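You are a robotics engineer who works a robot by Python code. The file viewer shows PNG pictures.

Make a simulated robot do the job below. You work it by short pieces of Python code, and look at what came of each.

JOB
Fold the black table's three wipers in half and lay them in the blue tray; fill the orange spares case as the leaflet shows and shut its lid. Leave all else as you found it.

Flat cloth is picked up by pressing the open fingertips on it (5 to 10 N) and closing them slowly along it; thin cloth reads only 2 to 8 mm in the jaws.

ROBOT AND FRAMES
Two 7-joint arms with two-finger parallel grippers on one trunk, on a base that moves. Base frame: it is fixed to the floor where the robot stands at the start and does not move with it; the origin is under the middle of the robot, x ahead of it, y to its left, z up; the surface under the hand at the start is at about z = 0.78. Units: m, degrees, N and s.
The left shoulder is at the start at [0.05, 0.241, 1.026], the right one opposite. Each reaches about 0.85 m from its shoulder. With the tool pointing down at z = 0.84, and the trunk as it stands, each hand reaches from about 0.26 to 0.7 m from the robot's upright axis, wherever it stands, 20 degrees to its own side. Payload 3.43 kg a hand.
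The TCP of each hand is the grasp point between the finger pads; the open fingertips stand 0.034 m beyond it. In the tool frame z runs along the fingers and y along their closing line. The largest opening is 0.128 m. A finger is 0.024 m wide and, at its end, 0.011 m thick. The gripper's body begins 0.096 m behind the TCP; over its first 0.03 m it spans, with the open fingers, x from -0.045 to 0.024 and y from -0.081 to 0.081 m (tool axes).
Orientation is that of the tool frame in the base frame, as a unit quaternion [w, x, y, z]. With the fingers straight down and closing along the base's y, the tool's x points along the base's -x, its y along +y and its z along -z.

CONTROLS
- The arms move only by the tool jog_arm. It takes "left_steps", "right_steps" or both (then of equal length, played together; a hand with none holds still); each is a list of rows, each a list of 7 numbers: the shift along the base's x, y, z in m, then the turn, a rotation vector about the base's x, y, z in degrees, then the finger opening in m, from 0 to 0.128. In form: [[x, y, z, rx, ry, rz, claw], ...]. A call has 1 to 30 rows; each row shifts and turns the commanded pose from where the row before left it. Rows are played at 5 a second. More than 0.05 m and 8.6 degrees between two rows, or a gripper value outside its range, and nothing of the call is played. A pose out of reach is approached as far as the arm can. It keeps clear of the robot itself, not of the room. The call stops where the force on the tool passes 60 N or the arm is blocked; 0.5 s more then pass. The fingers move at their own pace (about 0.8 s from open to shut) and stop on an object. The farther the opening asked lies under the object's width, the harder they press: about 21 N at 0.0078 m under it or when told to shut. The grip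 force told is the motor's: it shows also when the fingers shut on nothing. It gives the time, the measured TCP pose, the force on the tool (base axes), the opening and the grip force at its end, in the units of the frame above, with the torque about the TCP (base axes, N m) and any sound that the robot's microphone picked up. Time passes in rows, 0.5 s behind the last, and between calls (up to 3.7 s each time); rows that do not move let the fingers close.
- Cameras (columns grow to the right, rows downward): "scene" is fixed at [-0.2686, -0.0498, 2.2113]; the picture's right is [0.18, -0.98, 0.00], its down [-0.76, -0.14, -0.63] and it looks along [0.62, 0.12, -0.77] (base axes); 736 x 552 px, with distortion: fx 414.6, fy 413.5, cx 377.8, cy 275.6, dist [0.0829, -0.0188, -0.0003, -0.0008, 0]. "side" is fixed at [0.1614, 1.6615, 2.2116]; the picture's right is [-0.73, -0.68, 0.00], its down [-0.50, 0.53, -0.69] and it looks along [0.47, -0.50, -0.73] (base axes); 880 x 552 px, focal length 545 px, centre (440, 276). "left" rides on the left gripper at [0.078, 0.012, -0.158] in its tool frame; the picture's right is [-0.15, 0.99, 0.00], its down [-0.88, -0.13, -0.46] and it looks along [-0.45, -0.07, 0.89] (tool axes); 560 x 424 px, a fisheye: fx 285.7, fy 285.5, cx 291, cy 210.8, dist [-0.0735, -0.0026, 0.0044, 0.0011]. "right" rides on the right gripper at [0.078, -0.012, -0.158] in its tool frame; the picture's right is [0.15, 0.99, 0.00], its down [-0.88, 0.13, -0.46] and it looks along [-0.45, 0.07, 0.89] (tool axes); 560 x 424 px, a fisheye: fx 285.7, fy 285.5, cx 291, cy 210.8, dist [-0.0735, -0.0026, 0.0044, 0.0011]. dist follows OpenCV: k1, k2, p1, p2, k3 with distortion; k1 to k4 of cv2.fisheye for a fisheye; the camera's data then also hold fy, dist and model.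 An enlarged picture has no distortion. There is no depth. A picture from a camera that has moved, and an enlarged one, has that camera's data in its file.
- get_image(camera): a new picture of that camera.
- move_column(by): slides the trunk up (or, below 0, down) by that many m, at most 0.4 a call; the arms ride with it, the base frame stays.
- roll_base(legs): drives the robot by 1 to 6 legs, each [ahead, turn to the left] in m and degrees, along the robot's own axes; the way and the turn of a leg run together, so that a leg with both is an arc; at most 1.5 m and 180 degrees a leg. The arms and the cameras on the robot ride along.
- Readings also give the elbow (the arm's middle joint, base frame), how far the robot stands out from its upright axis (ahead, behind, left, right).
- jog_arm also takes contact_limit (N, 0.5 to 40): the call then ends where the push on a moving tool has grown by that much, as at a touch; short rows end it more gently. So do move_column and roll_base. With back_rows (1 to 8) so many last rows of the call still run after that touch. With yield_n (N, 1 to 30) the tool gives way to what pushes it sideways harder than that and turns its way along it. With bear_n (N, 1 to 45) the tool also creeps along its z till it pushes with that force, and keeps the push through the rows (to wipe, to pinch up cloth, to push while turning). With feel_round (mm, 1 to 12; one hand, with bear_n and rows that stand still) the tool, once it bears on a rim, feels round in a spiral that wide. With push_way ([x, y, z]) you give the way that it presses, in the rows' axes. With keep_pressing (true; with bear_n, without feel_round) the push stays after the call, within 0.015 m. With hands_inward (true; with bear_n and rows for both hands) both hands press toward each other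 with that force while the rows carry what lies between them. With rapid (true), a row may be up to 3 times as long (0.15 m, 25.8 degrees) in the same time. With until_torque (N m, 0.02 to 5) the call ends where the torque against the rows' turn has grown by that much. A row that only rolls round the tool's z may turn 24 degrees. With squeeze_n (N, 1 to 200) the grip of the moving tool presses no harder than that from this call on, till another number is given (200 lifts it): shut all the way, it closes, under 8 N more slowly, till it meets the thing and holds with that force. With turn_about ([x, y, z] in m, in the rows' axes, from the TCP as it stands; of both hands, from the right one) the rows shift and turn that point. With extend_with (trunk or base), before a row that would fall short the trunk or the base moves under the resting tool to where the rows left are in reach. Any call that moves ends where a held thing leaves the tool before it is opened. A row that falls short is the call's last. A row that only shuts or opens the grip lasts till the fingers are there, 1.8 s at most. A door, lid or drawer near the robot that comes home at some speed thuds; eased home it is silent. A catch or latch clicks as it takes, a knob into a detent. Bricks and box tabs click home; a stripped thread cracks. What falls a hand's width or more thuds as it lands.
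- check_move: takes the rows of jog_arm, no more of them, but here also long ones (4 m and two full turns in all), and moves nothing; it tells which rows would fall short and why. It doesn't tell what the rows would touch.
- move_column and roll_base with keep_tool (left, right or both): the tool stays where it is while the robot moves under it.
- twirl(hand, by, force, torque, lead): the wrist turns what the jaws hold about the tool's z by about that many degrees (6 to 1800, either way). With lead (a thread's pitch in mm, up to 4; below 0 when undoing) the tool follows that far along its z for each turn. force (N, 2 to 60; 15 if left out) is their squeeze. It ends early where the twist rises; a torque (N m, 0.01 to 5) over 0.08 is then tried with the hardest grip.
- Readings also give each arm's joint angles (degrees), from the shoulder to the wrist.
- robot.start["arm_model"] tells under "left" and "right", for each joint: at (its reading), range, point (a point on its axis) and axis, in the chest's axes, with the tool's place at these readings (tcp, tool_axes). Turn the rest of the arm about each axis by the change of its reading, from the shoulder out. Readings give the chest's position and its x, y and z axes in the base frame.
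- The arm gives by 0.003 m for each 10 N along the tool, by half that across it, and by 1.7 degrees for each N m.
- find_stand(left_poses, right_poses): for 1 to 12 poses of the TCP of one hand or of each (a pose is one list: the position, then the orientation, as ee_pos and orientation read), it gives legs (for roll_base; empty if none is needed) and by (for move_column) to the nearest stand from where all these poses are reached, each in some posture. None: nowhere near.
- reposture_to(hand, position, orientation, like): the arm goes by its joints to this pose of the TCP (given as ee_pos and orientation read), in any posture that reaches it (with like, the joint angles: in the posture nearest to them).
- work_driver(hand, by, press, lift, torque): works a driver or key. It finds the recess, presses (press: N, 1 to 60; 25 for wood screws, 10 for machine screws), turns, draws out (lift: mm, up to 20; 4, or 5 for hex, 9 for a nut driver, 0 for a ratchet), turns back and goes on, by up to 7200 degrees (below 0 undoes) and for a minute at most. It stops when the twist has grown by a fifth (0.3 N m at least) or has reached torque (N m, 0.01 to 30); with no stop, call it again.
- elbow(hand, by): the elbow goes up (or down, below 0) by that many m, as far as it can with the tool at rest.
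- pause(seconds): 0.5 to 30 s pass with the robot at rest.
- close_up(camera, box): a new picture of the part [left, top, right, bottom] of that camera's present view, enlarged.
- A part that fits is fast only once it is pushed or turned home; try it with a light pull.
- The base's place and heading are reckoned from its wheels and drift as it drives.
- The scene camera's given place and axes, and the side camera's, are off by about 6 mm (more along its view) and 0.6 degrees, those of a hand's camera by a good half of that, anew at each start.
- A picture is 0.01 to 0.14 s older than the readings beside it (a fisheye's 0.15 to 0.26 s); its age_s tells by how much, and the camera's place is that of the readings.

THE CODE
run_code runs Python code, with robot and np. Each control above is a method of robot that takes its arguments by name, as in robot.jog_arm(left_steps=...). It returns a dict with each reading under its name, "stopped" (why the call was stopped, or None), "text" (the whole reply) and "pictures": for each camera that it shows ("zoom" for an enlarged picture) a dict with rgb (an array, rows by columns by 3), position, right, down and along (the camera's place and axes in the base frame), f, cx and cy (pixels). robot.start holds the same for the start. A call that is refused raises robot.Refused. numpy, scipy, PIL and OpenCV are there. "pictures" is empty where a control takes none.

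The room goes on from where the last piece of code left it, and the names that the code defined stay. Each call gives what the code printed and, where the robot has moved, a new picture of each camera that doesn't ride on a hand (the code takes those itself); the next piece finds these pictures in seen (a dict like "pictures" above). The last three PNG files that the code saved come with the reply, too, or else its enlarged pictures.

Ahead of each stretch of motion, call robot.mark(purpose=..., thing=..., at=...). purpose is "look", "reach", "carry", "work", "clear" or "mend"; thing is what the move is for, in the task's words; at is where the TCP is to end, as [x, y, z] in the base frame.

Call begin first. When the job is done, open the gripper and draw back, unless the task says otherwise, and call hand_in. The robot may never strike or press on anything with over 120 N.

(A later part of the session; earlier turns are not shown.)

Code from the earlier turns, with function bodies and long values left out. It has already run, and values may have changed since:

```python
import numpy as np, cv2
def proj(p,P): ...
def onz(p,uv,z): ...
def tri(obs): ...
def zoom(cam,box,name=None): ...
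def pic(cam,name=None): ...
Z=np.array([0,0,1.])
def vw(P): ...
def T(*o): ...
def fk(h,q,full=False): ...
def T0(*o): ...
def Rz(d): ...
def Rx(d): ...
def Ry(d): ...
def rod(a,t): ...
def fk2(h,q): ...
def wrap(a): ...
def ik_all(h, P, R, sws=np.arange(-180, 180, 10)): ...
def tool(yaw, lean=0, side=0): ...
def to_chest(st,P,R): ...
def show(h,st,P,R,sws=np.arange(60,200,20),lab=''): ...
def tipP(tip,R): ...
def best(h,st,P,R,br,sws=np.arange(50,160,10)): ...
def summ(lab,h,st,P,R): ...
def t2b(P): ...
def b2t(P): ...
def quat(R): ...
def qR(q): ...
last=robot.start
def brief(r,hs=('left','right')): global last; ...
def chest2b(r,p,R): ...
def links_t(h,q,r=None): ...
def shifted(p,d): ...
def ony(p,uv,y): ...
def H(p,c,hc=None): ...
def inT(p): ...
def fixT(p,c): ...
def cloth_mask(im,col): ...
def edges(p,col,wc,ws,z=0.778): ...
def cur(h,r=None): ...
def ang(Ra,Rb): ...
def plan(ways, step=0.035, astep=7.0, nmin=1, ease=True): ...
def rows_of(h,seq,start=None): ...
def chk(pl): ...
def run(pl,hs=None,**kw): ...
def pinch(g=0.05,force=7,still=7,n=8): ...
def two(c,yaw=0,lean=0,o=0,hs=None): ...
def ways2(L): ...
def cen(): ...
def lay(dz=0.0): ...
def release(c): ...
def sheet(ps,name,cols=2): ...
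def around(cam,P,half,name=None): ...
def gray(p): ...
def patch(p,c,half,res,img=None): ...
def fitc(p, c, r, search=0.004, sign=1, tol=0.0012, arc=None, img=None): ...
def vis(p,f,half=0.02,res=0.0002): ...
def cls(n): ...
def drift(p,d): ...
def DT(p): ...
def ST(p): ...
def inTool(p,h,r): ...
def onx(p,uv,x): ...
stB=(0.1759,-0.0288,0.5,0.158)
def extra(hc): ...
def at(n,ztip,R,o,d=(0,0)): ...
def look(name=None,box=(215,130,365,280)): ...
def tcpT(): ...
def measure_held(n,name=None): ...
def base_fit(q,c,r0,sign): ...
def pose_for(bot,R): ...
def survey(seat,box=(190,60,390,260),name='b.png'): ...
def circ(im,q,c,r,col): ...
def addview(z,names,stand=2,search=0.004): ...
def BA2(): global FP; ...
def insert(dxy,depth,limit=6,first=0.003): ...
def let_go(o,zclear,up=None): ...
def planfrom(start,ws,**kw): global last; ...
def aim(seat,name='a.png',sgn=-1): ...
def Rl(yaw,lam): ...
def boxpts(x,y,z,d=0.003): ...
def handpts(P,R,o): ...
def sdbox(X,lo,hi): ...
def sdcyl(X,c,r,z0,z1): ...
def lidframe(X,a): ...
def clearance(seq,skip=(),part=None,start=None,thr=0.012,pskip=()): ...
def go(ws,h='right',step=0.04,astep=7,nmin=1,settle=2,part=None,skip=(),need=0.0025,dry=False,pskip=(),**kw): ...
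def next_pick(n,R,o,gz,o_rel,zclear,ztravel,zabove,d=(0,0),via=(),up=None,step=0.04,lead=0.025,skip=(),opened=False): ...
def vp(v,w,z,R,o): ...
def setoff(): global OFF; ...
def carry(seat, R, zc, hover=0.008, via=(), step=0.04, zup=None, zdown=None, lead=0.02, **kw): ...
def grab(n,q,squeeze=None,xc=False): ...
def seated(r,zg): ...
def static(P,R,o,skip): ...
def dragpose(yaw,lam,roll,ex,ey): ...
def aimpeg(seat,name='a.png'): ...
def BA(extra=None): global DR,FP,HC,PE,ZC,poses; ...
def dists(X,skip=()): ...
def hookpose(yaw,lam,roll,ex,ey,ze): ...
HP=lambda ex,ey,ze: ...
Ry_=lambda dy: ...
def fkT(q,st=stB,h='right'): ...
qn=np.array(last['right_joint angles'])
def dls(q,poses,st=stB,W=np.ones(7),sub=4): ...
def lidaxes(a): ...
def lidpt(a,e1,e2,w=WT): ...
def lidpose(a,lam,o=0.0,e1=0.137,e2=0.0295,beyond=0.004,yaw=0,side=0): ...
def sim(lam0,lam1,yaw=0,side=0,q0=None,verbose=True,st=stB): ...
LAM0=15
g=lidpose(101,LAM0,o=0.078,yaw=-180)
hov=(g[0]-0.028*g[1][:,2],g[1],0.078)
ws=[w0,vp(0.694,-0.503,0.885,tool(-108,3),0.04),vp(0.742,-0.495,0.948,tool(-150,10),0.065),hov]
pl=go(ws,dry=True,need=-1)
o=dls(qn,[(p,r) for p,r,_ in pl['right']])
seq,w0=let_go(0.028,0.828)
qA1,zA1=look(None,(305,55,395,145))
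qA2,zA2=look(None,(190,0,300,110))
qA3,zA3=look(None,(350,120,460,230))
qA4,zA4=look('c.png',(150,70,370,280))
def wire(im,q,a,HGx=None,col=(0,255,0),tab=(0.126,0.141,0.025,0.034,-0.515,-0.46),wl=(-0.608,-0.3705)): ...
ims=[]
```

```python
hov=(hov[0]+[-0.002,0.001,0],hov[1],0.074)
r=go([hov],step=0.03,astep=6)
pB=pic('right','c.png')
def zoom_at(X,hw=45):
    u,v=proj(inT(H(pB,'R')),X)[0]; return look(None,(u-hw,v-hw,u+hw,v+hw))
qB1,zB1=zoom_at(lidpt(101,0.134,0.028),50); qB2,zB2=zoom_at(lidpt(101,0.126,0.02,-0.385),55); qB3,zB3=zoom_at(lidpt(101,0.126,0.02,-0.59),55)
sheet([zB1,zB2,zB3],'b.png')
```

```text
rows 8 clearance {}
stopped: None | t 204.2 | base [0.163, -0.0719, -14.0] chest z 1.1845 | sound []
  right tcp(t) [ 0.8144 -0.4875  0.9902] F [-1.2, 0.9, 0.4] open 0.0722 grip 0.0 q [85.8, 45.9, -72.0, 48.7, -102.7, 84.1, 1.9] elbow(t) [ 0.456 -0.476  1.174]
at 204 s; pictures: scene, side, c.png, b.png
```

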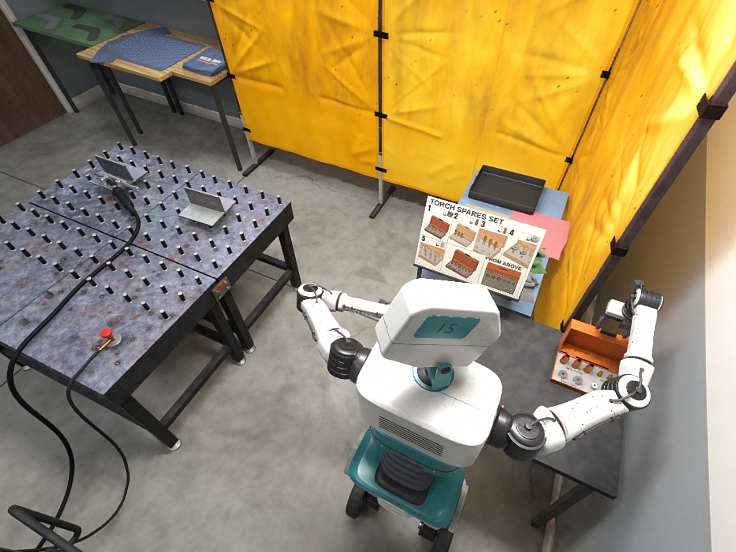

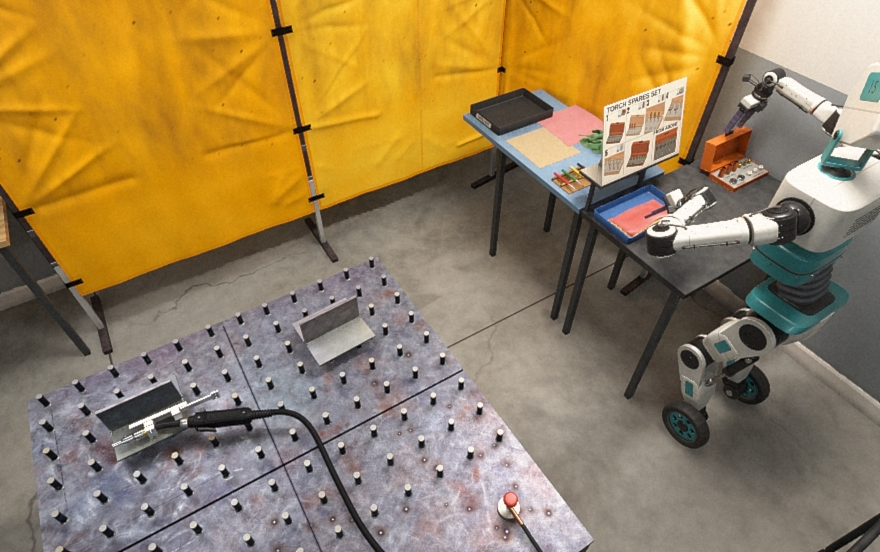

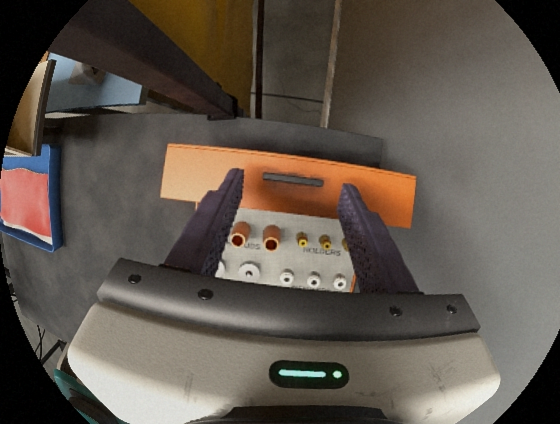

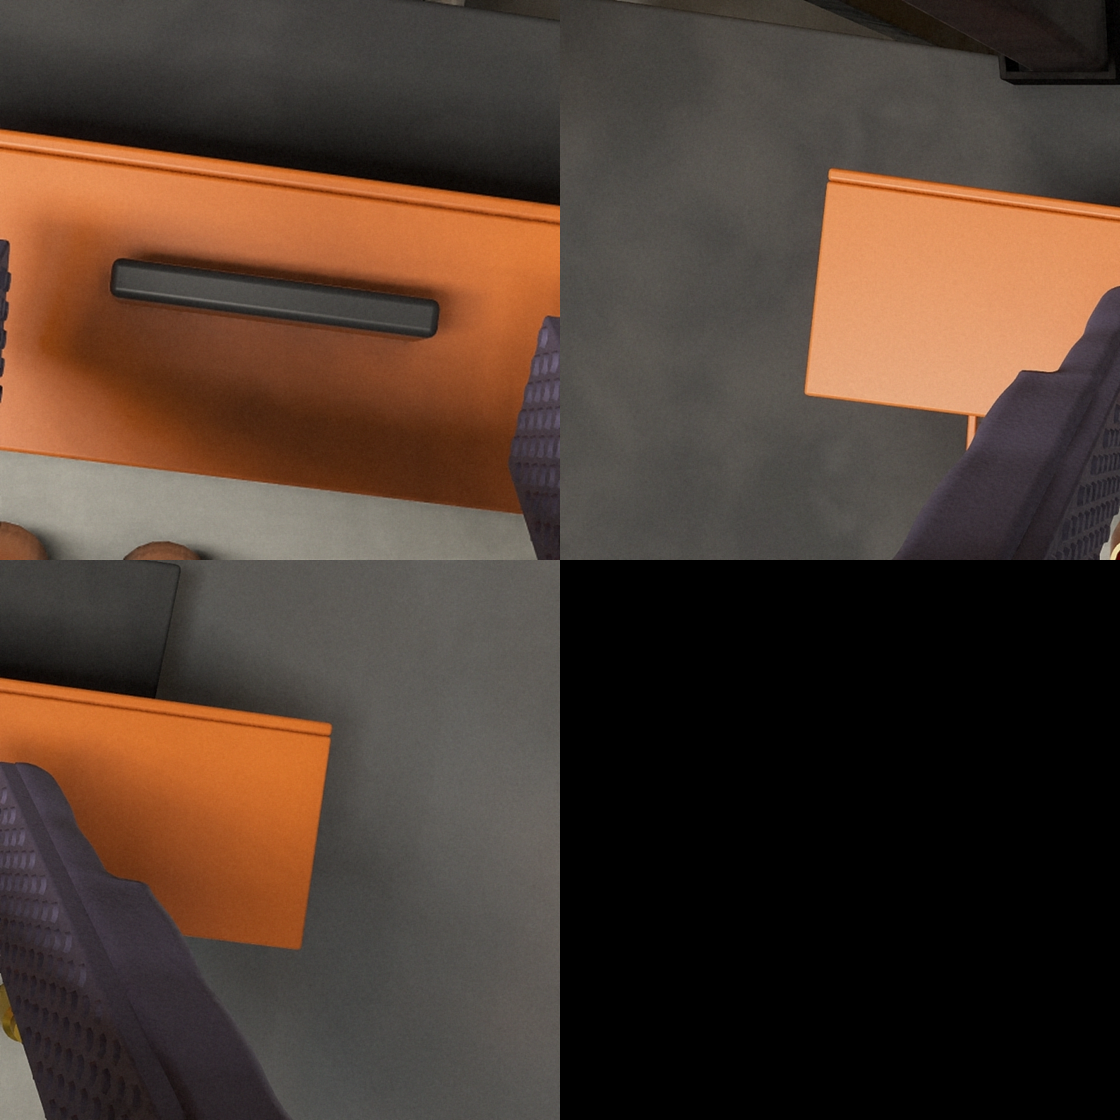

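```python
T={}
T['rimL']=tri([(qA2,(749.5-560,268)),(qB2,(805-560,394.5))])
T['topL']=tri([(qA2,(878-560,82.5)),(qB2,(829.5-560,169))])
T['rimR']=tri([(qA3,(289,996-560)),(qB3,(300.5,949-560))])
T['topR']=tri([(qA3,(416.5,824-560)),(qB3,(332,725-560))])
T['tabLb']=tri([(qA1,(164,175)),(qB1,(115,259))])
T['tabLf']=tri([(qA1,(146,203)),(qB1,(111,292))])
T['tabRb']=tri([(qA1,(387,388)),(qB1,(439,302))])
T['tabRf']=tri([(qA1,(369,412)),(qB1,(435,335))])
for k,v in T.items(): print(k,v)
print('width rim',np.linalg.norm(T['rimL'][0]-T['rimR'][0]),'top',np.linalg.norm(T['topL'][0]-T['topR'][0]))
d=(T['topL'][0]+T['topR'][0]-T['rimL'][0]-T['rimR'][0])/2; print('e2',d,np.linalg.norm(d),np.degrees(np.arctan2(d[0],d[2])))
# case rim corners from view A
for nm,uv in dict(backL=(192,82),frontL=(68,274),frontR=(393,487),hingeL1=(248,122),hingeL2=(295,159),hingeR1=(446,281),hingeR2=(479,310)).items():
    print(nm,[onz(qA4,uv,z_).round(4) for z_ in (0.802,0.805)])
print('lid rim bottom-left',[onz(qA2,(791-560,441),z_).round(4) for z_ in (0.802,0.805,0.808)])
print('cams',qA1['position'],qB1['position'])
```

```text
rimL (array([ 0.7985, -0.3691,  0.9283]), [0.0, 0.0])
topL (array([ 0.8479, -0.3684,  0.9185]), [0.0, 0.0])
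rimR (array([ 0.7994, -0.6058,  0.9272]), [0.0003, 0.0003])
topR (array([ 0.8488, -0.606 ,  0.9177]), [0.0003, 0.0003])
tabLb (array([ 0.8321, -0.4623,  0.9364]), [0.0, 0.0])
tabLf (array([ 0.8272, -0.4624,  0.9376]), [0.0001, 0.0001])
tabRb (array([ 0.8324, -0.5118,  0.9366]), [0.0003, 0.0003])
tabRf (array([ 0.8275, -0.5117,  0.9379]), [0.0004, 0.0004])
width rim 0.23670614233398193 top 0.23757335394954945
e2 [ 0.0494  0.0002 -0.0096] 0.05036453621621993 101.0449139574042
backL [array([[ 0.773 , -0.3688,  0.802 ]]), array([[ 0.773 , -0.3694,  0.805 ]])]
frontL [array([[ 0.6482, -0.3691,  0.802 ]]), array([[ 0.6492, -0.3698,  0.805 ]])]
frontR [array([[ 0.6494, -0.6056,  0.802 ]]), array([[ 0.6505, -0.6042,  0.805 ]])]
hingeL1 [array([[ 0.7753, -0.4019,  0.802 ]]), array([[ 0.7752, -0.4022,  0.805 ]])]
hingeL2 [array([[ 0.7759, -0.4323,  0.802 ]]), array([[ 0.7759, -0.4324,  0.805 ]])]
hingeR1 [array([[ 0.7767, -0.5434,  0.802 ]]), array([[ 0.7766, -0.5425,  0.805 ]])]
hingeR2 [array([[ 0.7758, -0.5716,  0.802 ]]), array([[ 0.7757, -0.5705,  0.805 ]])]
lid rim bottom-left [array([[ 0.7769, -0.3696,  0.802 ]]), array([[ 0.7768, -0.3702,  0.805 ]]), array([[ 0.7768, -0.3708,  0.808 ]])]
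cams [ 0.7712 -0.4407  1.1512] [ 0.8522 -0.4733  1.1681]
at 204 s; pictures: none, as the robot has not moved
```

```python
HG=np.array([0.7757,0,0.8028]); WT=-0.487
def lidpose(a,lam,o=0.0,e1=0.138,e2=0.0275,beyond=0.004,yaw=-180,side=0):
    R=tool(yaw,lam,side); return (lidpt(a,e1,e2,WT)+(beyond-0.034)*R[:,2],R,o)
g=lidpose(101,LAM0,o=0.064); print(g[0],g[0]+0.034*g[1][:,2])
robot.mark(purpose='reach',thing='lid of the orange spares case',at=list(map(float,t2b(g[0]))))
r=robot.elbow(hand='right',by=-0.068); brief(r,['right'])
q0=np.array(r['right_joint angles'])
th=np.linspace(101,0,11); lam=np.linspace(LAM0,58,11)
oo=dls(q0,[lidpose(a,l)[:2] for a,l in zip(th,lam)])
for a,(q_,E) in zip(th,oo): print(round(a),q_.round(),E.round(3))
```

```text
[ 0.8213 -0.487   0.962 ] [ 0.8301 -0.487   0.9292]
stopped: None | t 205.8 | base [0.163, -0.0719, -14.0] chest z 1.1853 | sound []
  right tcp(t) [ 0.814  -0.4876  0.9899] F [0.1, -1.7, 0.5] open 0.0722 grip 0.0 q [69.1, 33.8, -20.5, 48.7, -143.3, 99.3, -8.1] elbow(t) [ 0.478 -0.433  1.11 ]
101 [  67.   33.  -21.   47. -144.   96.   -9.] [ 0.479 -0.431  1.099]
91 [  57.   38.  -16.   65. -140.   99.   -4.] [ 0.446 -0.456  1.065]
81 [  47.   43.  -10.   79. -137.   98.    0.] [ 0.412 -0.475  1.041]
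71 [  36.   46.   -4.   90. -134.   96.    3.] [ 0.375 -0.49   1.021]
61 [  25.   48.    4.  100. -132.   92.    5.] [ 0.335 -0.499  1.004]
50 [  12.   47.   13.  108. -132.   87.    5.] [ 0.293 -0.499  0.986]
40 [   1.   44.   21.  114. -133.   81.    3.] [ 0.253 -0.489  0.966]
30 [  -8.   39.   26.  118. -134.   75.   -0.] [ 0.214 -0.471  0.948]
20 [ -15.   33.   30.  120. -135.   66.   -6.] [ 0.179 -0.447  0.934]
10 [ -21.   28.   32.  119. -134.   57.  -12.] [ 0.149 -0.423  0.926]
0 [ -25.   23.   31.  116. -131.   47.  -19.] [ 0.128 -0.403  0.922]
at 206 s; pictures: scene, side
```

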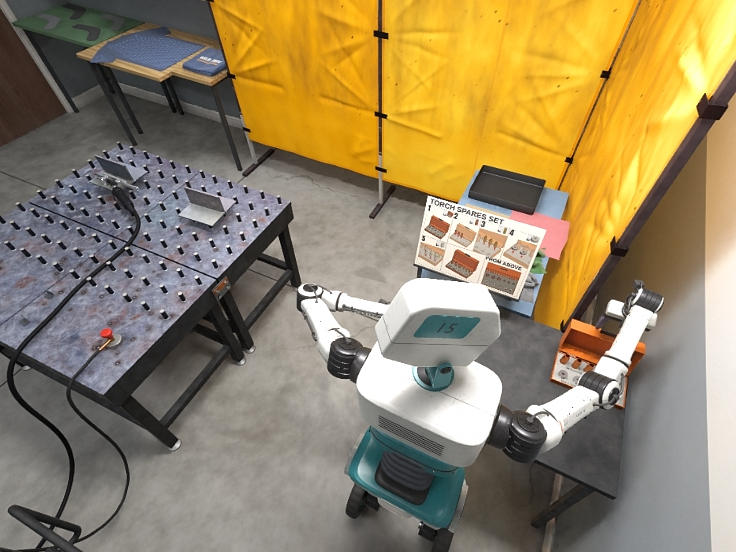

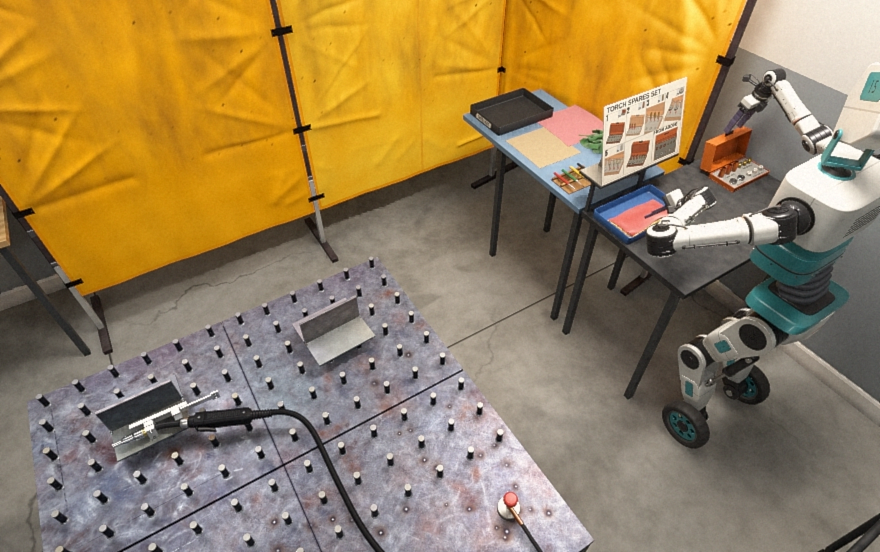

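```python
pl=plan({'right':[g]},step=0.012); print(chk(pl)); pl['right']+= [pl['right'][-1]]*2
r=run(pl)
q,z=look('a.png',(215,110,375,270))
im=z['rgb'].copy(); wire(im,q,101,tab=(0.127,0.1425,0.0245,0.0305,-0.512,-0.462),wl=(-0.606,-0.369)); 
zs=zoom('side',[700,105,765,160]); sheet([im,zs],'b.png'); print(cur('right')[0]-g[0],ang(cur('right')[1],g[1]))
```

```text
every row is in reach
stopped: None | t 207.5 | base [0.163, -0.0719, -14.0] chest z 1.1851 | sound []
  right tcp(t) [ 0.8214 -0.4863  0.9628] F [2.3, -0.6, 1.2] open 0.0633 grip 0.5 q [68.1, 34.0, -24.7, 46.4, -140.4, 94.4, -7.4] elbow(t) [ 0.476 -0.434  1.105]
[0.0002 0.0007 0.0008] 0.5102385472162334
at 208 s; pictures: scene, side, a.png, b.png
```

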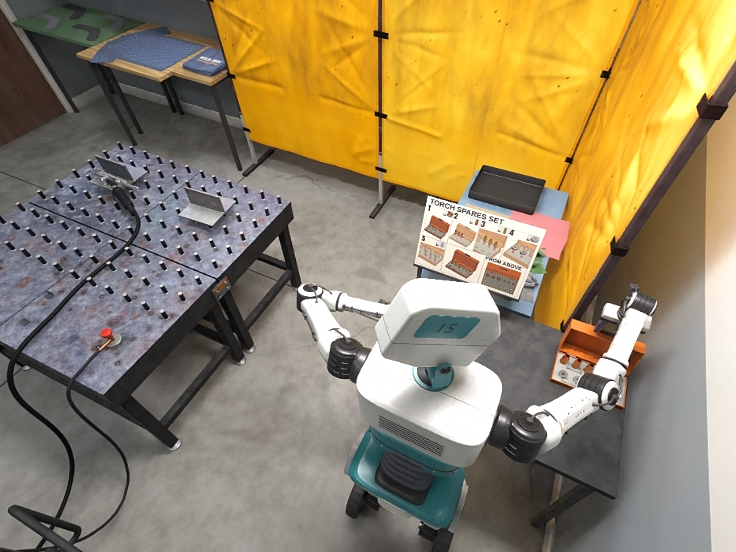

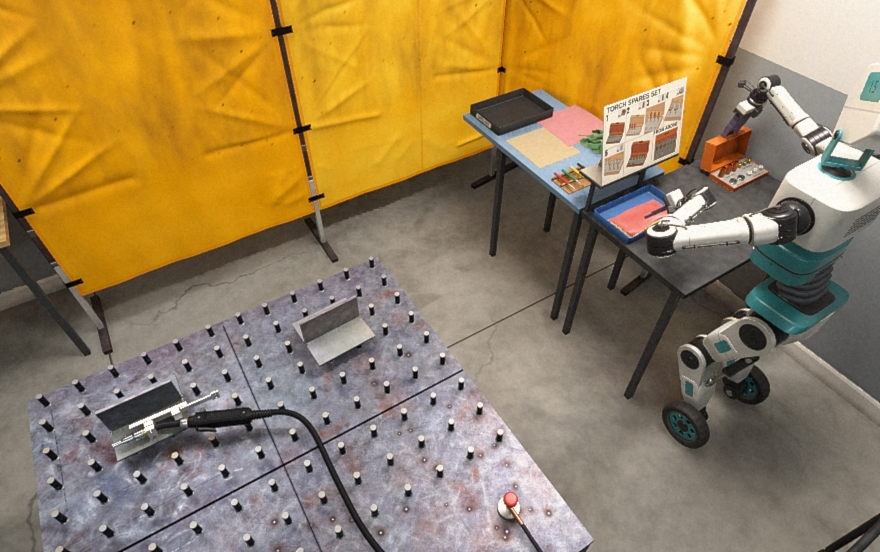

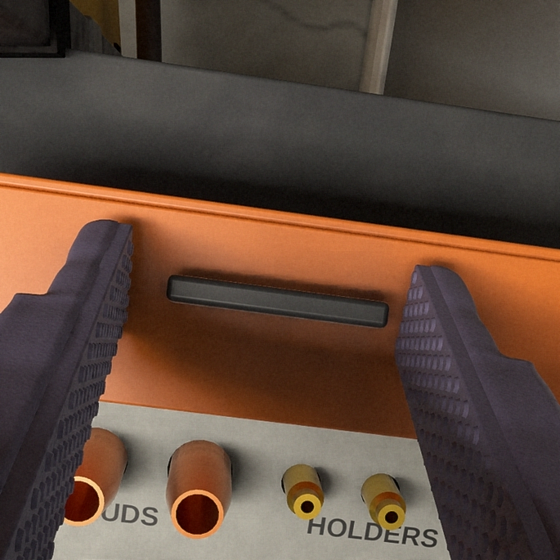

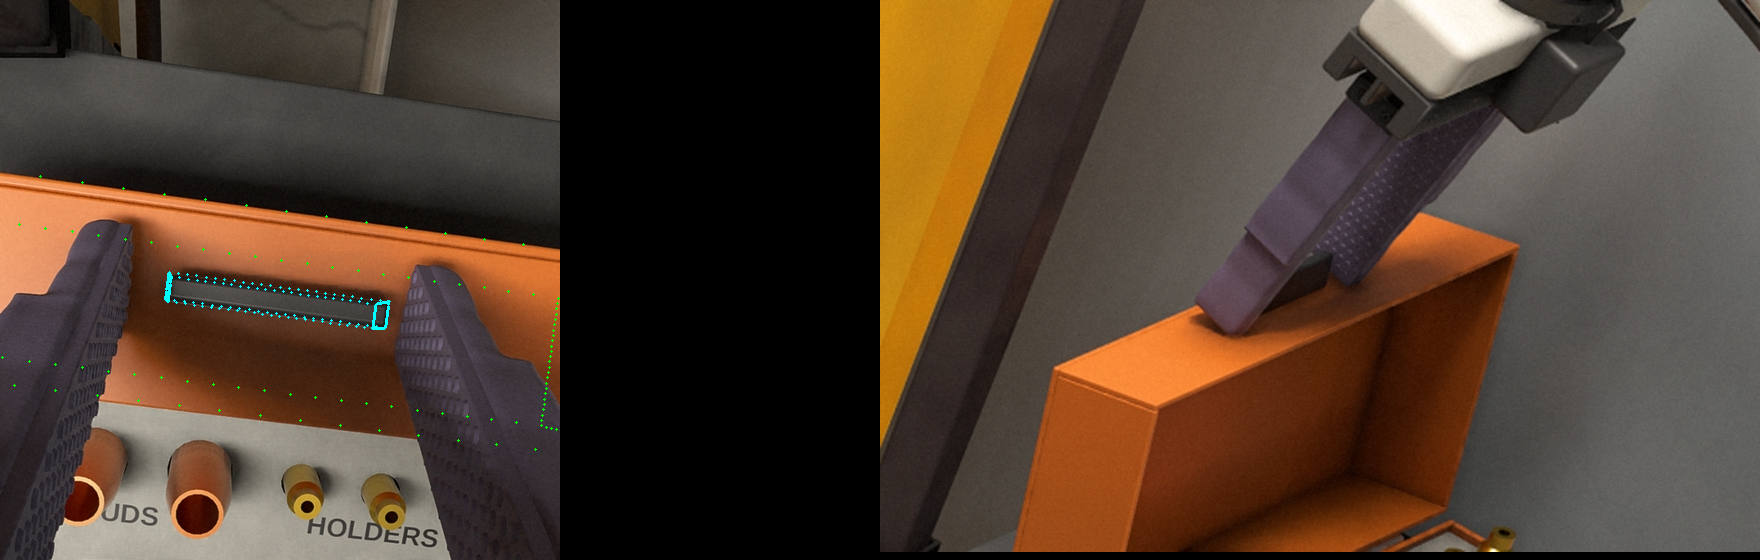

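```python
g=lidpose(101,LAM0,o=0.064,e1=0.1375)
r=run({'right':[g,(g[0],g[1],0.0),(g[0],g[1],0.0),(g[0],g[1],0.0)]},squeeze_n=15)
q,z=look(None,(215,110,375,270))
assert 0.045<r['right_opening']<0.052
# pivot as it really sits in the tool
P,R=tcpT(); PIV=R.T@(lidpt(101,0.138,0.0275,WT)-P); print('pivot in tool mm',PIV*1000)
def lam_of(a): return np.interp(a,[0,101],[58,LAM0])
def arcpose(a,o=0.0):
    R=tool(-180,lam_of(a)); return (lidpt(a,0.138,0.0275,WT)-R@PIV,R,o)
seq=[arcpose(a) for a in (99.5,96,91.5,86.5,81.5,77,73.5,72)]
robot.mark(purpose='work',thing='lid of the orange spares case',at=list(map(float,t2b(arcpose(0)[0]))))
print(chk({'right':seq}))
r=run({'right':seq+[seq[-1]]*2})
q2,z2=look(None,(215,110,375,270))
im=z2['rgb'].copy(); wire(im,q2,72,tab=(0.127,0.1425,0.0245,0.0305,-0.512,-0.462),wl=(-0.606,-0.369))
sheet([z,im],'a.png'); zs=zoom('side',[695,112,775,198],'b.png')
q0=np.array(r['right_joint angles']); th=np.linspace(72,0,9)
for a,(q_,E) in zip(th,dls(q0,[arcpose(a)[:2] for a in th])): print(round(a),q_.round(),E.round(3))
```

```text
stopped: None | t 209.2 | base [0.1631, -0.0719, -14.0] chest z 1.1851 | sound []
  right tcp(t) [ 0.8211 -0.4885  0.9629] F [2.7, -3.2, 4.1] open 0.05 grip 12.3 q [68.7, 34.0, -24.8, 45.2, -140.2, 94.3, -8.3] elbow(t) [ 0.477 -0.433  1.107]
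pivot in tool mm [ 0.0007 -1.4482 30.9283]
every row is in reach
stopped: None | t 211.3 | base [0.163, -0.0719, -14.0] chest z 1.1852 | sound []
  right tcp(t) [ 0.7454 -0.4885  0.9693] F [0.7, -3.4, 5.2] open 0.05 grip 12.2 q [39.2, 49.4, -10.1, 87.8, -129.9, 92.8, 5.3] elbow(t) [ 0.371 -0.5    1.039]
72 [  39.   50.  -10.   89. -130.   93.    6.] [ 0.372 -0.503  1.038]
63 [  27.   53.   -3.   98. -128.   89.    8.] [ 0.334 -0.516  1.027]
54 [  15.   54.    6.  105. -127.   84.   10.] [ 0.296 -0.522  1.017]
45 [   3.   53.   15.  111. -128.   78.    9.] [ 0.259 -0.519  1.002]
36 [  -7.   49.   22.  116. -130.   73.    7.] [ 0.224 -0.507  0.984]
27 [ -15.   43.   27.  119. -132.   67.    3.] [ 0.191 -0.488  0.967]
18 [ -21.   38.   29.  120. -133.   59.   -2.] [ 0.161 -0.467  0.954]
9 [ -25.   33.   30.  119. -133.   51.   -7.] [ 0.136 -0.446  0.946]
0 [ -28.   29.   29.  116. -131.   42.  -13.] [ 0.118 -0.43   0.942]
at 211 s; pictures: scene, side, a.png, b.png
```

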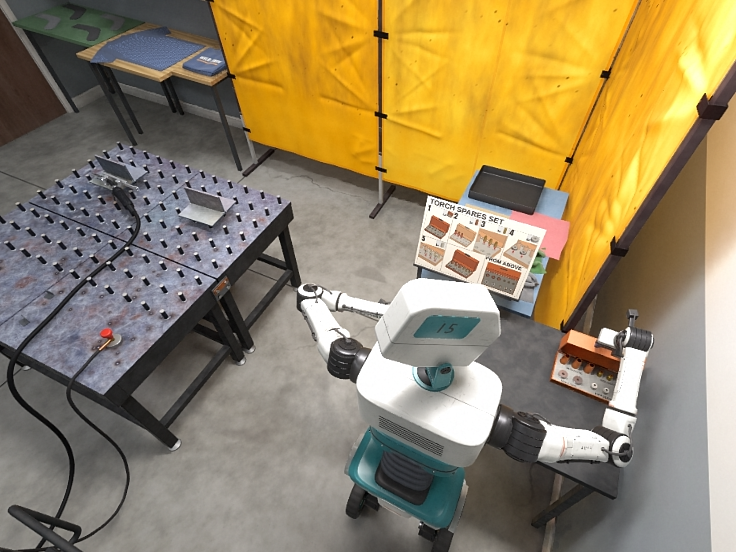

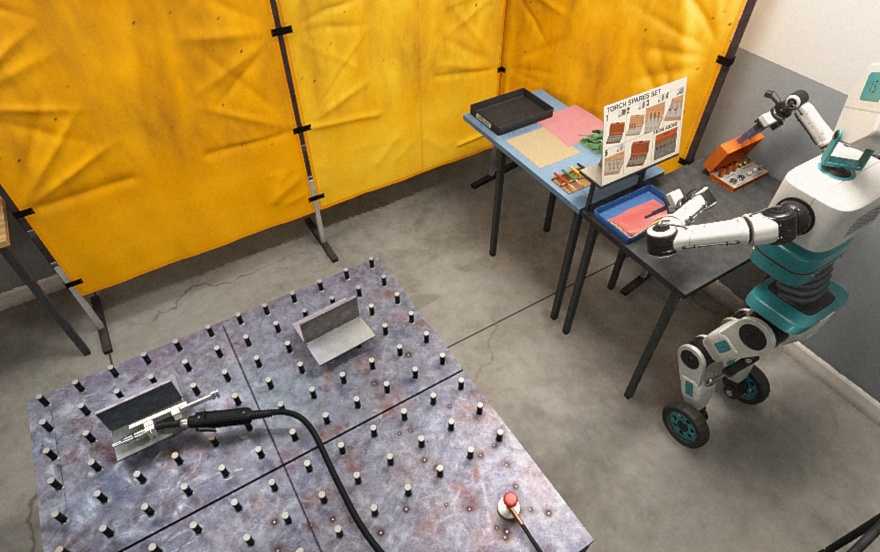

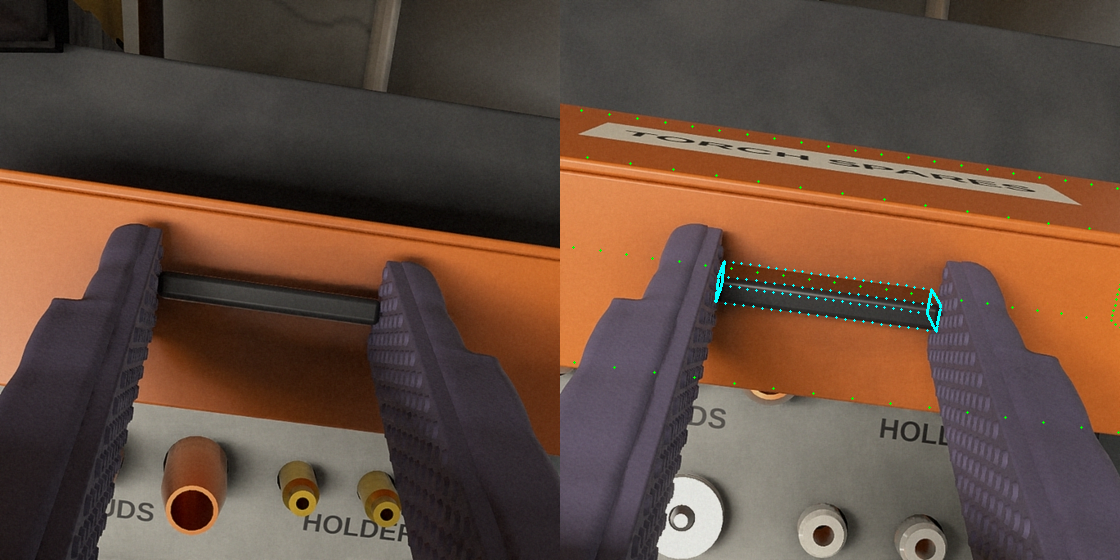

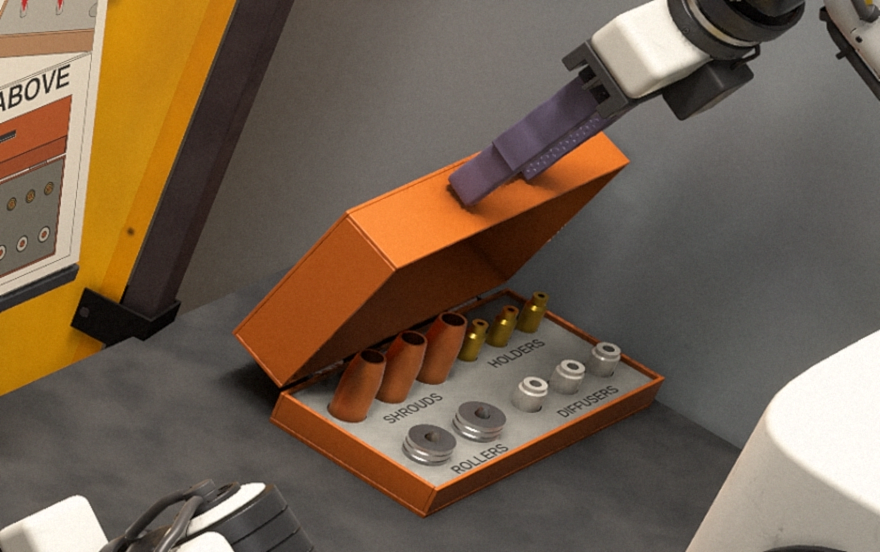

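```python
qa=[68.7,34.0,-24.8,45.2,-140.2,94.3,-8.3]
pred=dls(qa,[s_[:2] for s_ in seq])[-1]; print('pred',pred[0].round(1),pred[1],'actual',q0,fkT(q0)[2][3])
def swiv(q):
    P,R,pts,ax=fkT(q); S=pts[1]; W=pts[5]; n=(W-S)/np.linalg.norm(W-S); up=Z-n*n[2]; up/=np.linalg.norm(up); out=-np.cross(up,n); e=pts[3]-S
    return np.degrees(np.arctan2(e@out,e@up))
print(swiv(qa),swiv(pred[0]),swiv(q0))
P,R,_=cur('right')
for sw,q_,m,E in best('right',stB,P,R,1,sws=np.array([swiv(q0)-d for d in (0,3,6,9,12)])):
  for sched in ([27.4,58],[27.4,36,58]):
    th=np.linspace(72,0,9); lam=np.interp(th,np.linspace(0,72,len(sched)),sched[::-1])
    ps=[(lidpt(a,0.138,0.0275,WT)-tool(-180,l)@PIV,tool(-180,l)) for a,l in zip(th,lam)]
    oo=dls(q_,ps); print(round(sw),sched,np.array([e[1][1] for e in oo]).round(3),oo[-1][0].round())
```

```text
pred [  38.4   49.    -8.5   88.9 -130.5   93.8    5.2] [ 0.3731 -0.5003  1.0354] actual [  39.2   49.4  -10.1   87.8 -129.9   92.8    5.3] [ 0.3745 -0.5013  1.0383]
144.92767628283204 137.37151158902046 136.37245826415807
136 [27.4, 58] [-0.503 -0.515 -0.521 -0.518 -0.506 -0.487 -0.466 -0.445 -0.429] [ -28.   29.   29.  116. -131.   42.  -14.]
136 [27.4, 36, 58] [-0.503 -0.514 -0.521 -0.523 -0.518 -0.5   -0.475 -0.449 -0.428] [ -28.   29.   29.  116. -131.   42.  -14.]
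133 [27.4, 58] [-0.509 -0.523 -0.531 -0.53  -0.518 -0.5   -0.479 -0.459 -0.443] [ -30.   32.   28.  116. -131.   39.  -10.]
133 [27.4, 36, 58] [-0.509 -0.521 -0.53  -0.534 -0.53  -0.513 -0.488 -0.463 -0.442] [ -30.   32.   28.  116. -131.   39.  -10.]
130 [27.4, 58] [-0.515 -0.531 -0.542 -0.542 -0.531 -0.513 -0.493 -0.473 -0.458] [ -32.   36.   26.  116. -133.   36.   -6.]
130 [27.4, 36, 58] [-0.515 -0.529 -0.539 -0.545 -0.542 -0.525 -0.502 -0.477 -0.457] [ -32.   35.   26.  116. -132.   36.   -6.]
127 [27.4, 58] [-0.521 -0.538 -0.551 -0.555 -0.544 -0.527 -0.507 -0.489 -0.474] [ -35.   39.   25.  116. -134.   33.   -0.]
127 [27.4, 36, 58] [-0.521 -0.535 -0.548 -0.556 -0.555 -0.539 -0.516 -0.492 -0.473] [ -35.   39.   25.  116. -134.   33.   -1.]
124 [27.4, 58] [-0.527 -0.544 -0.56  -0.569 -0.558 -0.541 -0.523 -0.505 -0.49 ] [ -37.   44.   24.  116. -137.   30.    6.]
124 [27.4, 36, 58] [-0.527 -0.542 -0.555 -0.566 -0.569 -0.553 -0.532 -0.509 -0.489] [ -37.   43.   24.  116. -137.   30.    6.]
at 211 s; pictures: none, as the robot has not moved
```

```python
seq=[arcpose(a) for a in (70,66,61,56,51,46,41,36,31,26,21,16.5,12.5,9,6.5,5)]
print(chk({'right':seq}))
robot.mark(purpose='work',thing='lid of the orange spares case',at=list(map(float,t2b(arcpose(0)[0]))))
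r=run({'right':seq})
print(r['text'][-400:])
def lid_angle():
    P,R=tcpT(); d=P+R@PIV-HG; return np.degrees(np.arctan2(d[2],-d[0])-np.arctan2(0.0275,0.138)), np.hypot(d[0],d[2])-np.hypot(0.0275,0.138)
print(lid_angle())
q2,z2=look(None,(195,70,395,270))
im=z2['rgb'].copy(); wire(im,q2,5,tab=(0.127,0.1425,0.0245,0.0305,-0.512,-0.462),wl=(-0.606,-0.369)); sheet([im],'a.png')
zs=zoom('side',[700,135,780,200],'b.png')
```

```text
every row is in reach
stopped: None | t 214.8 | base [0.163, -0.0719, -14.0] chest z 1.1841 | sound []
  right tcp(t) [ 0.6154 -0.4888  0.8574] F [0.7, -3.6, -0.6] open 0.05 grip 12.5 q [-26.2, 31.5, 28.9, 117.1, -132.3, 46.7, -9.7] elbow(t) [ 0.128 -0.439  0.944]
, 31.5, 28.9, 117.1, -132.3, 46.7, -9.7]
right_elbow: [0.014, -0.457, 0.944]
right joints allow a turn about the tool's z of: [130.0, -220.0]
trunk travel left (down, up): [-0.356, 0.045]
robot x, y, heading: [0.163, -0.0719, -14.0]
stands out: [0.49, 0.28, 0.54, 0.53]
chest position: [0.1617, -0.0702, 1.1841]
chest axes: [[0.9695, -0.245, -0.0002], [0.245, 0.9695, 0.0004], [0.0001, -0.0004, 1.0]]
(np.float64(4.142256728318493), np.float64(-0.0009097486453450709))
at 215 s; pictures: scene, side, a.png, b.png
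```

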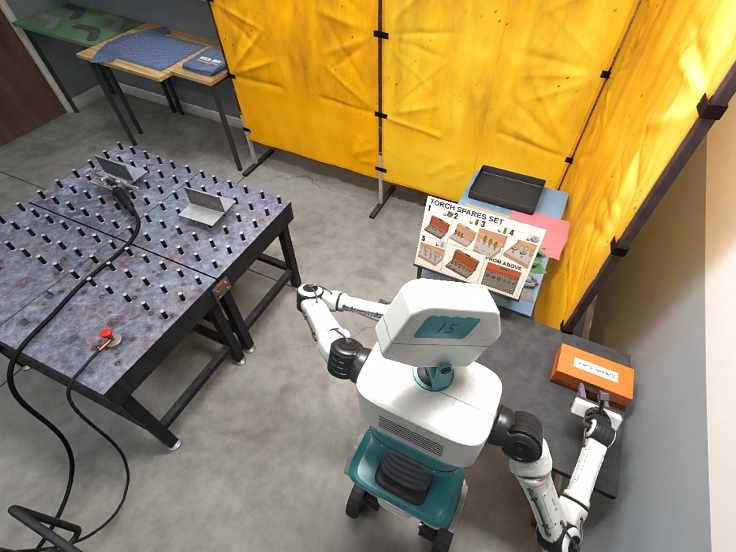

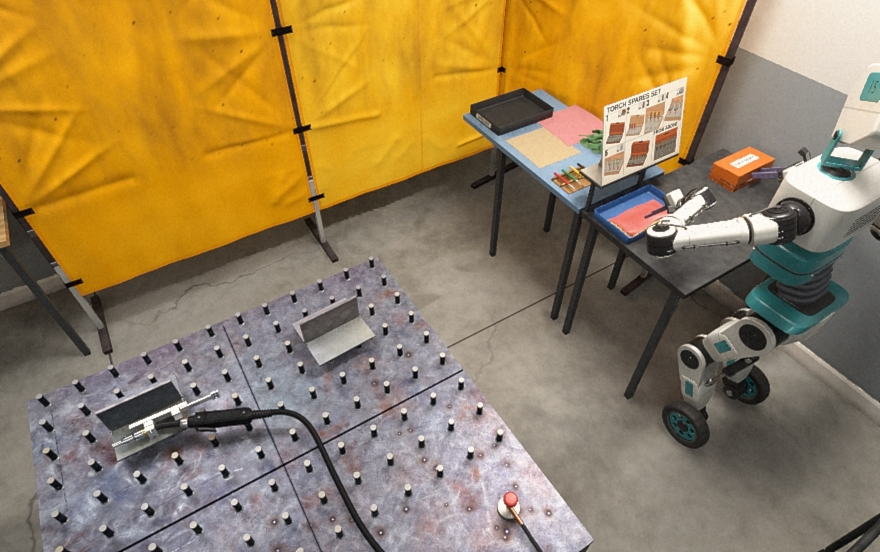

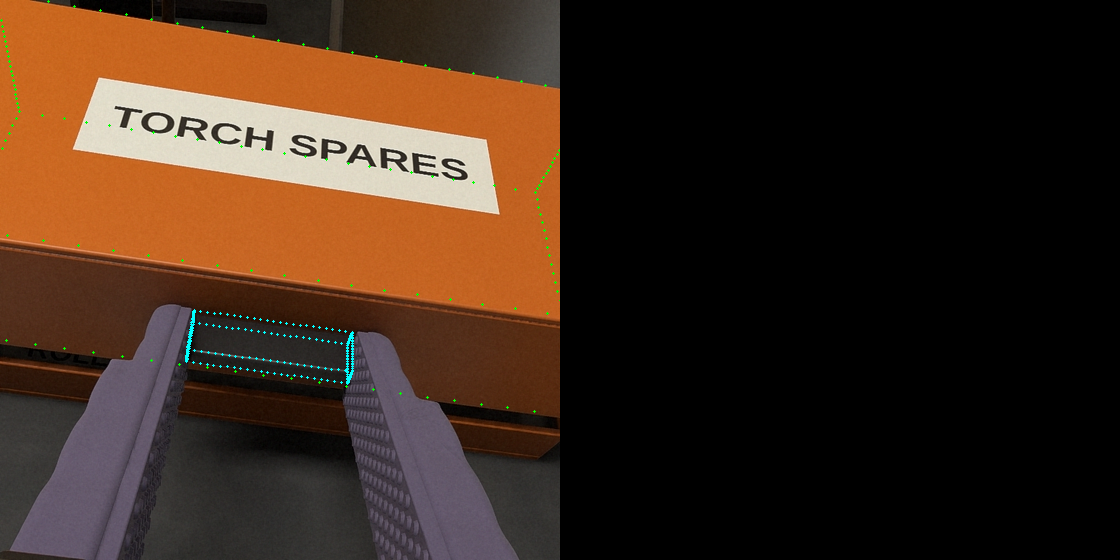

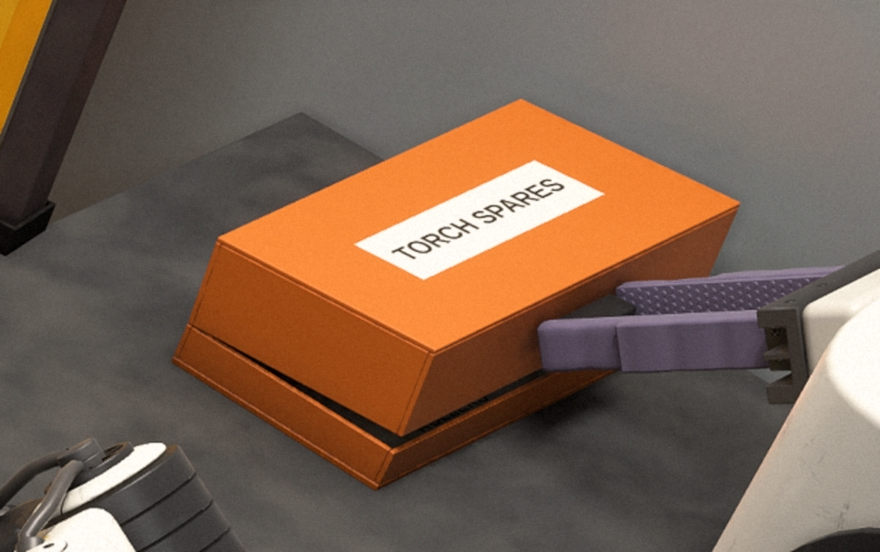

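```python
P,R,_=cur('right')
seq=[(P+[-0.0008*min(1,k/3),0,-dz],R,0.0) for k,dz in enumerate((0.003,0.006,0.0085,0.0105,0.012,0.0135),1)]
r=run({'right':seq},contact_limit=8); print(lid_angle()); print([l for l in r['text'].split('\n') if not any(l.startswith(k) for k in ('left','chest','right_e','trunk'))])
q2,z2=look('a.png',(160,60,440,300))
zs=zoom('side',[700,135,780,200],'b.png')
```

```text
stopped: None | t 216.2 | base [0.163, -0.0719, -14.0] chest z 1.1842 | sound ['heard: thud']
  right tcp(t) [ 0.613  -0.4887  0.8476] F [-2.4, -2.2, 5.8] open 0.05 grip 11.8 q [-26.6, 30.7, 28.2, 116.1, -132.3, 45.1, -10.8] elbow(t) [ 0.125 -0.435  0.942]
(np.float64(0.02794014644143941), np.float64(-0.000855468002436216))
['clock: 216.2', 'right_orientation: [0.059, 0.877, -0.112, 0.464]', 'right_force: [-2.4, -2.2, 5.8]', 'right_torque: [0.14, 0.6, 0.16]', 'right_opening: 0.05', 'right_finger_force: 11.8', 'right_joint angles: [-26.6, 30.7, 28.2, 116.1, -132.3, 45.1, -10.8]', "right joints allow a turn about the tool's z of: [130.0, -220.0]", 'robot x, y, heading: [0.163, -0.0719, -14.0]', 'stands out: [0.49, 0.28, 0.54, 0.53]', 'heard: thud']
at 216 s; pictures: scene, side, a.png, b.png
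```

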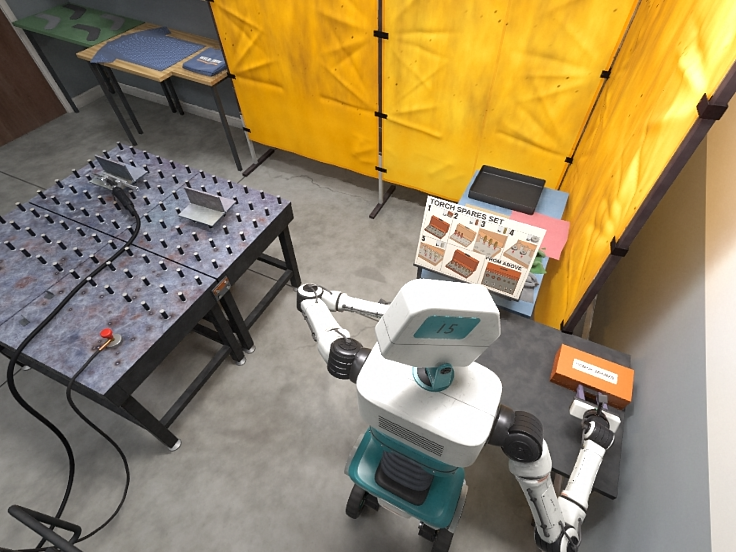

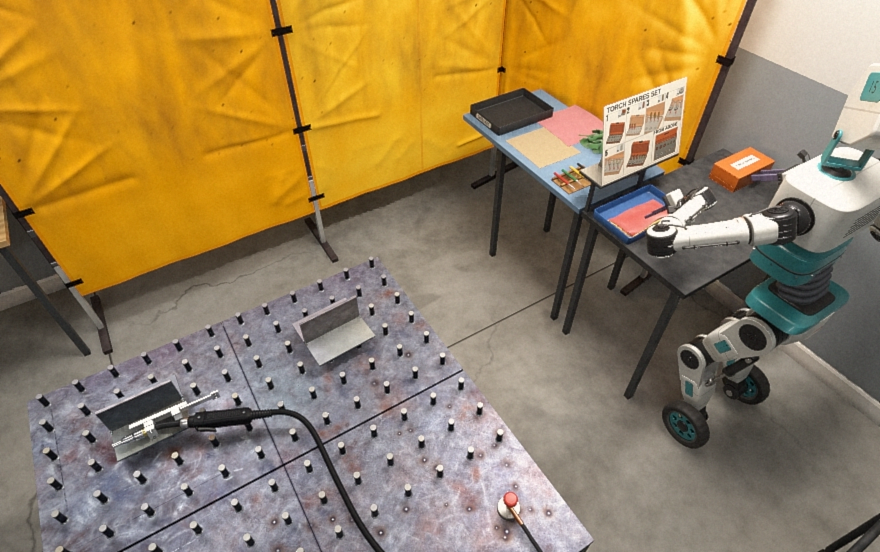

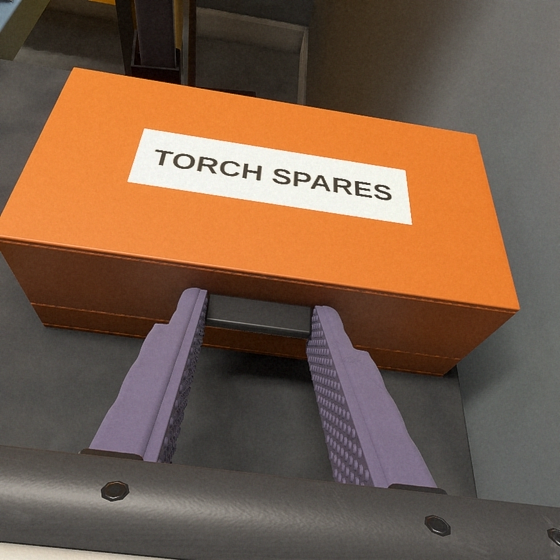

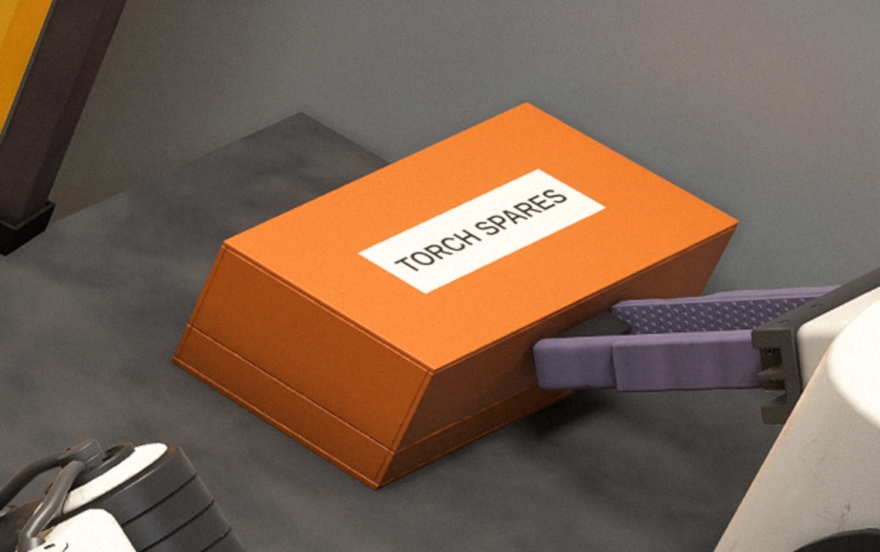

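```python
P,R,_=cur('right'); Pl,Rl_,ol=cur('left')
wsR=[(P-0.035*R[:,2],R,0.085),(tipP([0.585,-0.47,0.885],tool(-180,50)),tool(-180,50),0.1),(tipP([0.56,-0.44,0.92],tool(-180,40)),tool(-180,40),0.11)]
RL2=Ry(18)@Rl_; RL1=Ry(6)@Rl_; RL15=Ry(13)@Rl_
print(RL2[:,2])
wsL=[(Pl+[-0.012,0.003,0.015],RL1,0.05),(tipP([0.59,0.19,0.905],RL15),RL15,0.08),(tipP([0.565,0.215,0.92],RL2),RL2,0.11)]
pl=plan({'right':wsR,'left':wsL},step=0.025,astep=5); print(len(pl['right']),chk(pl))
q0=np.array(last['right_joint angles'])
for q_,E in dls(q0,[s_[:2] for s_ in pl['right']])[::2]: print(q_.round(),E.round(3))
summ('L','left',stB,wsL[-1][0],wsL[-1][1])
zl=zoom('left',[100,0,480,290],'a.png')
```

```text
[ 0.317   0.0018 -0.9484]
8 every row is in reach
[ -30.   30.   30.  119. -131.   45.  -11.] [ 0.115 -0.435  0.947]
[ -35.   31.   37.  126. -129.   51.   -8.] [ 0.093 -0.438  0.961]
[ -36.   34.   41.  135. -129.   64.    1.] [ 0.095 -0.455  0.974]
[ -34.   41.   43.  141. -127.   77.   11.] [ 0.117 -0.484  0.99 ]
L left sw 60 120 best 70 [ 127.   60. -133.  138.   76.  -65.  -12.] m 6 elbow w min 0.454
at 216 s; pictures: scene, side, a.png
```

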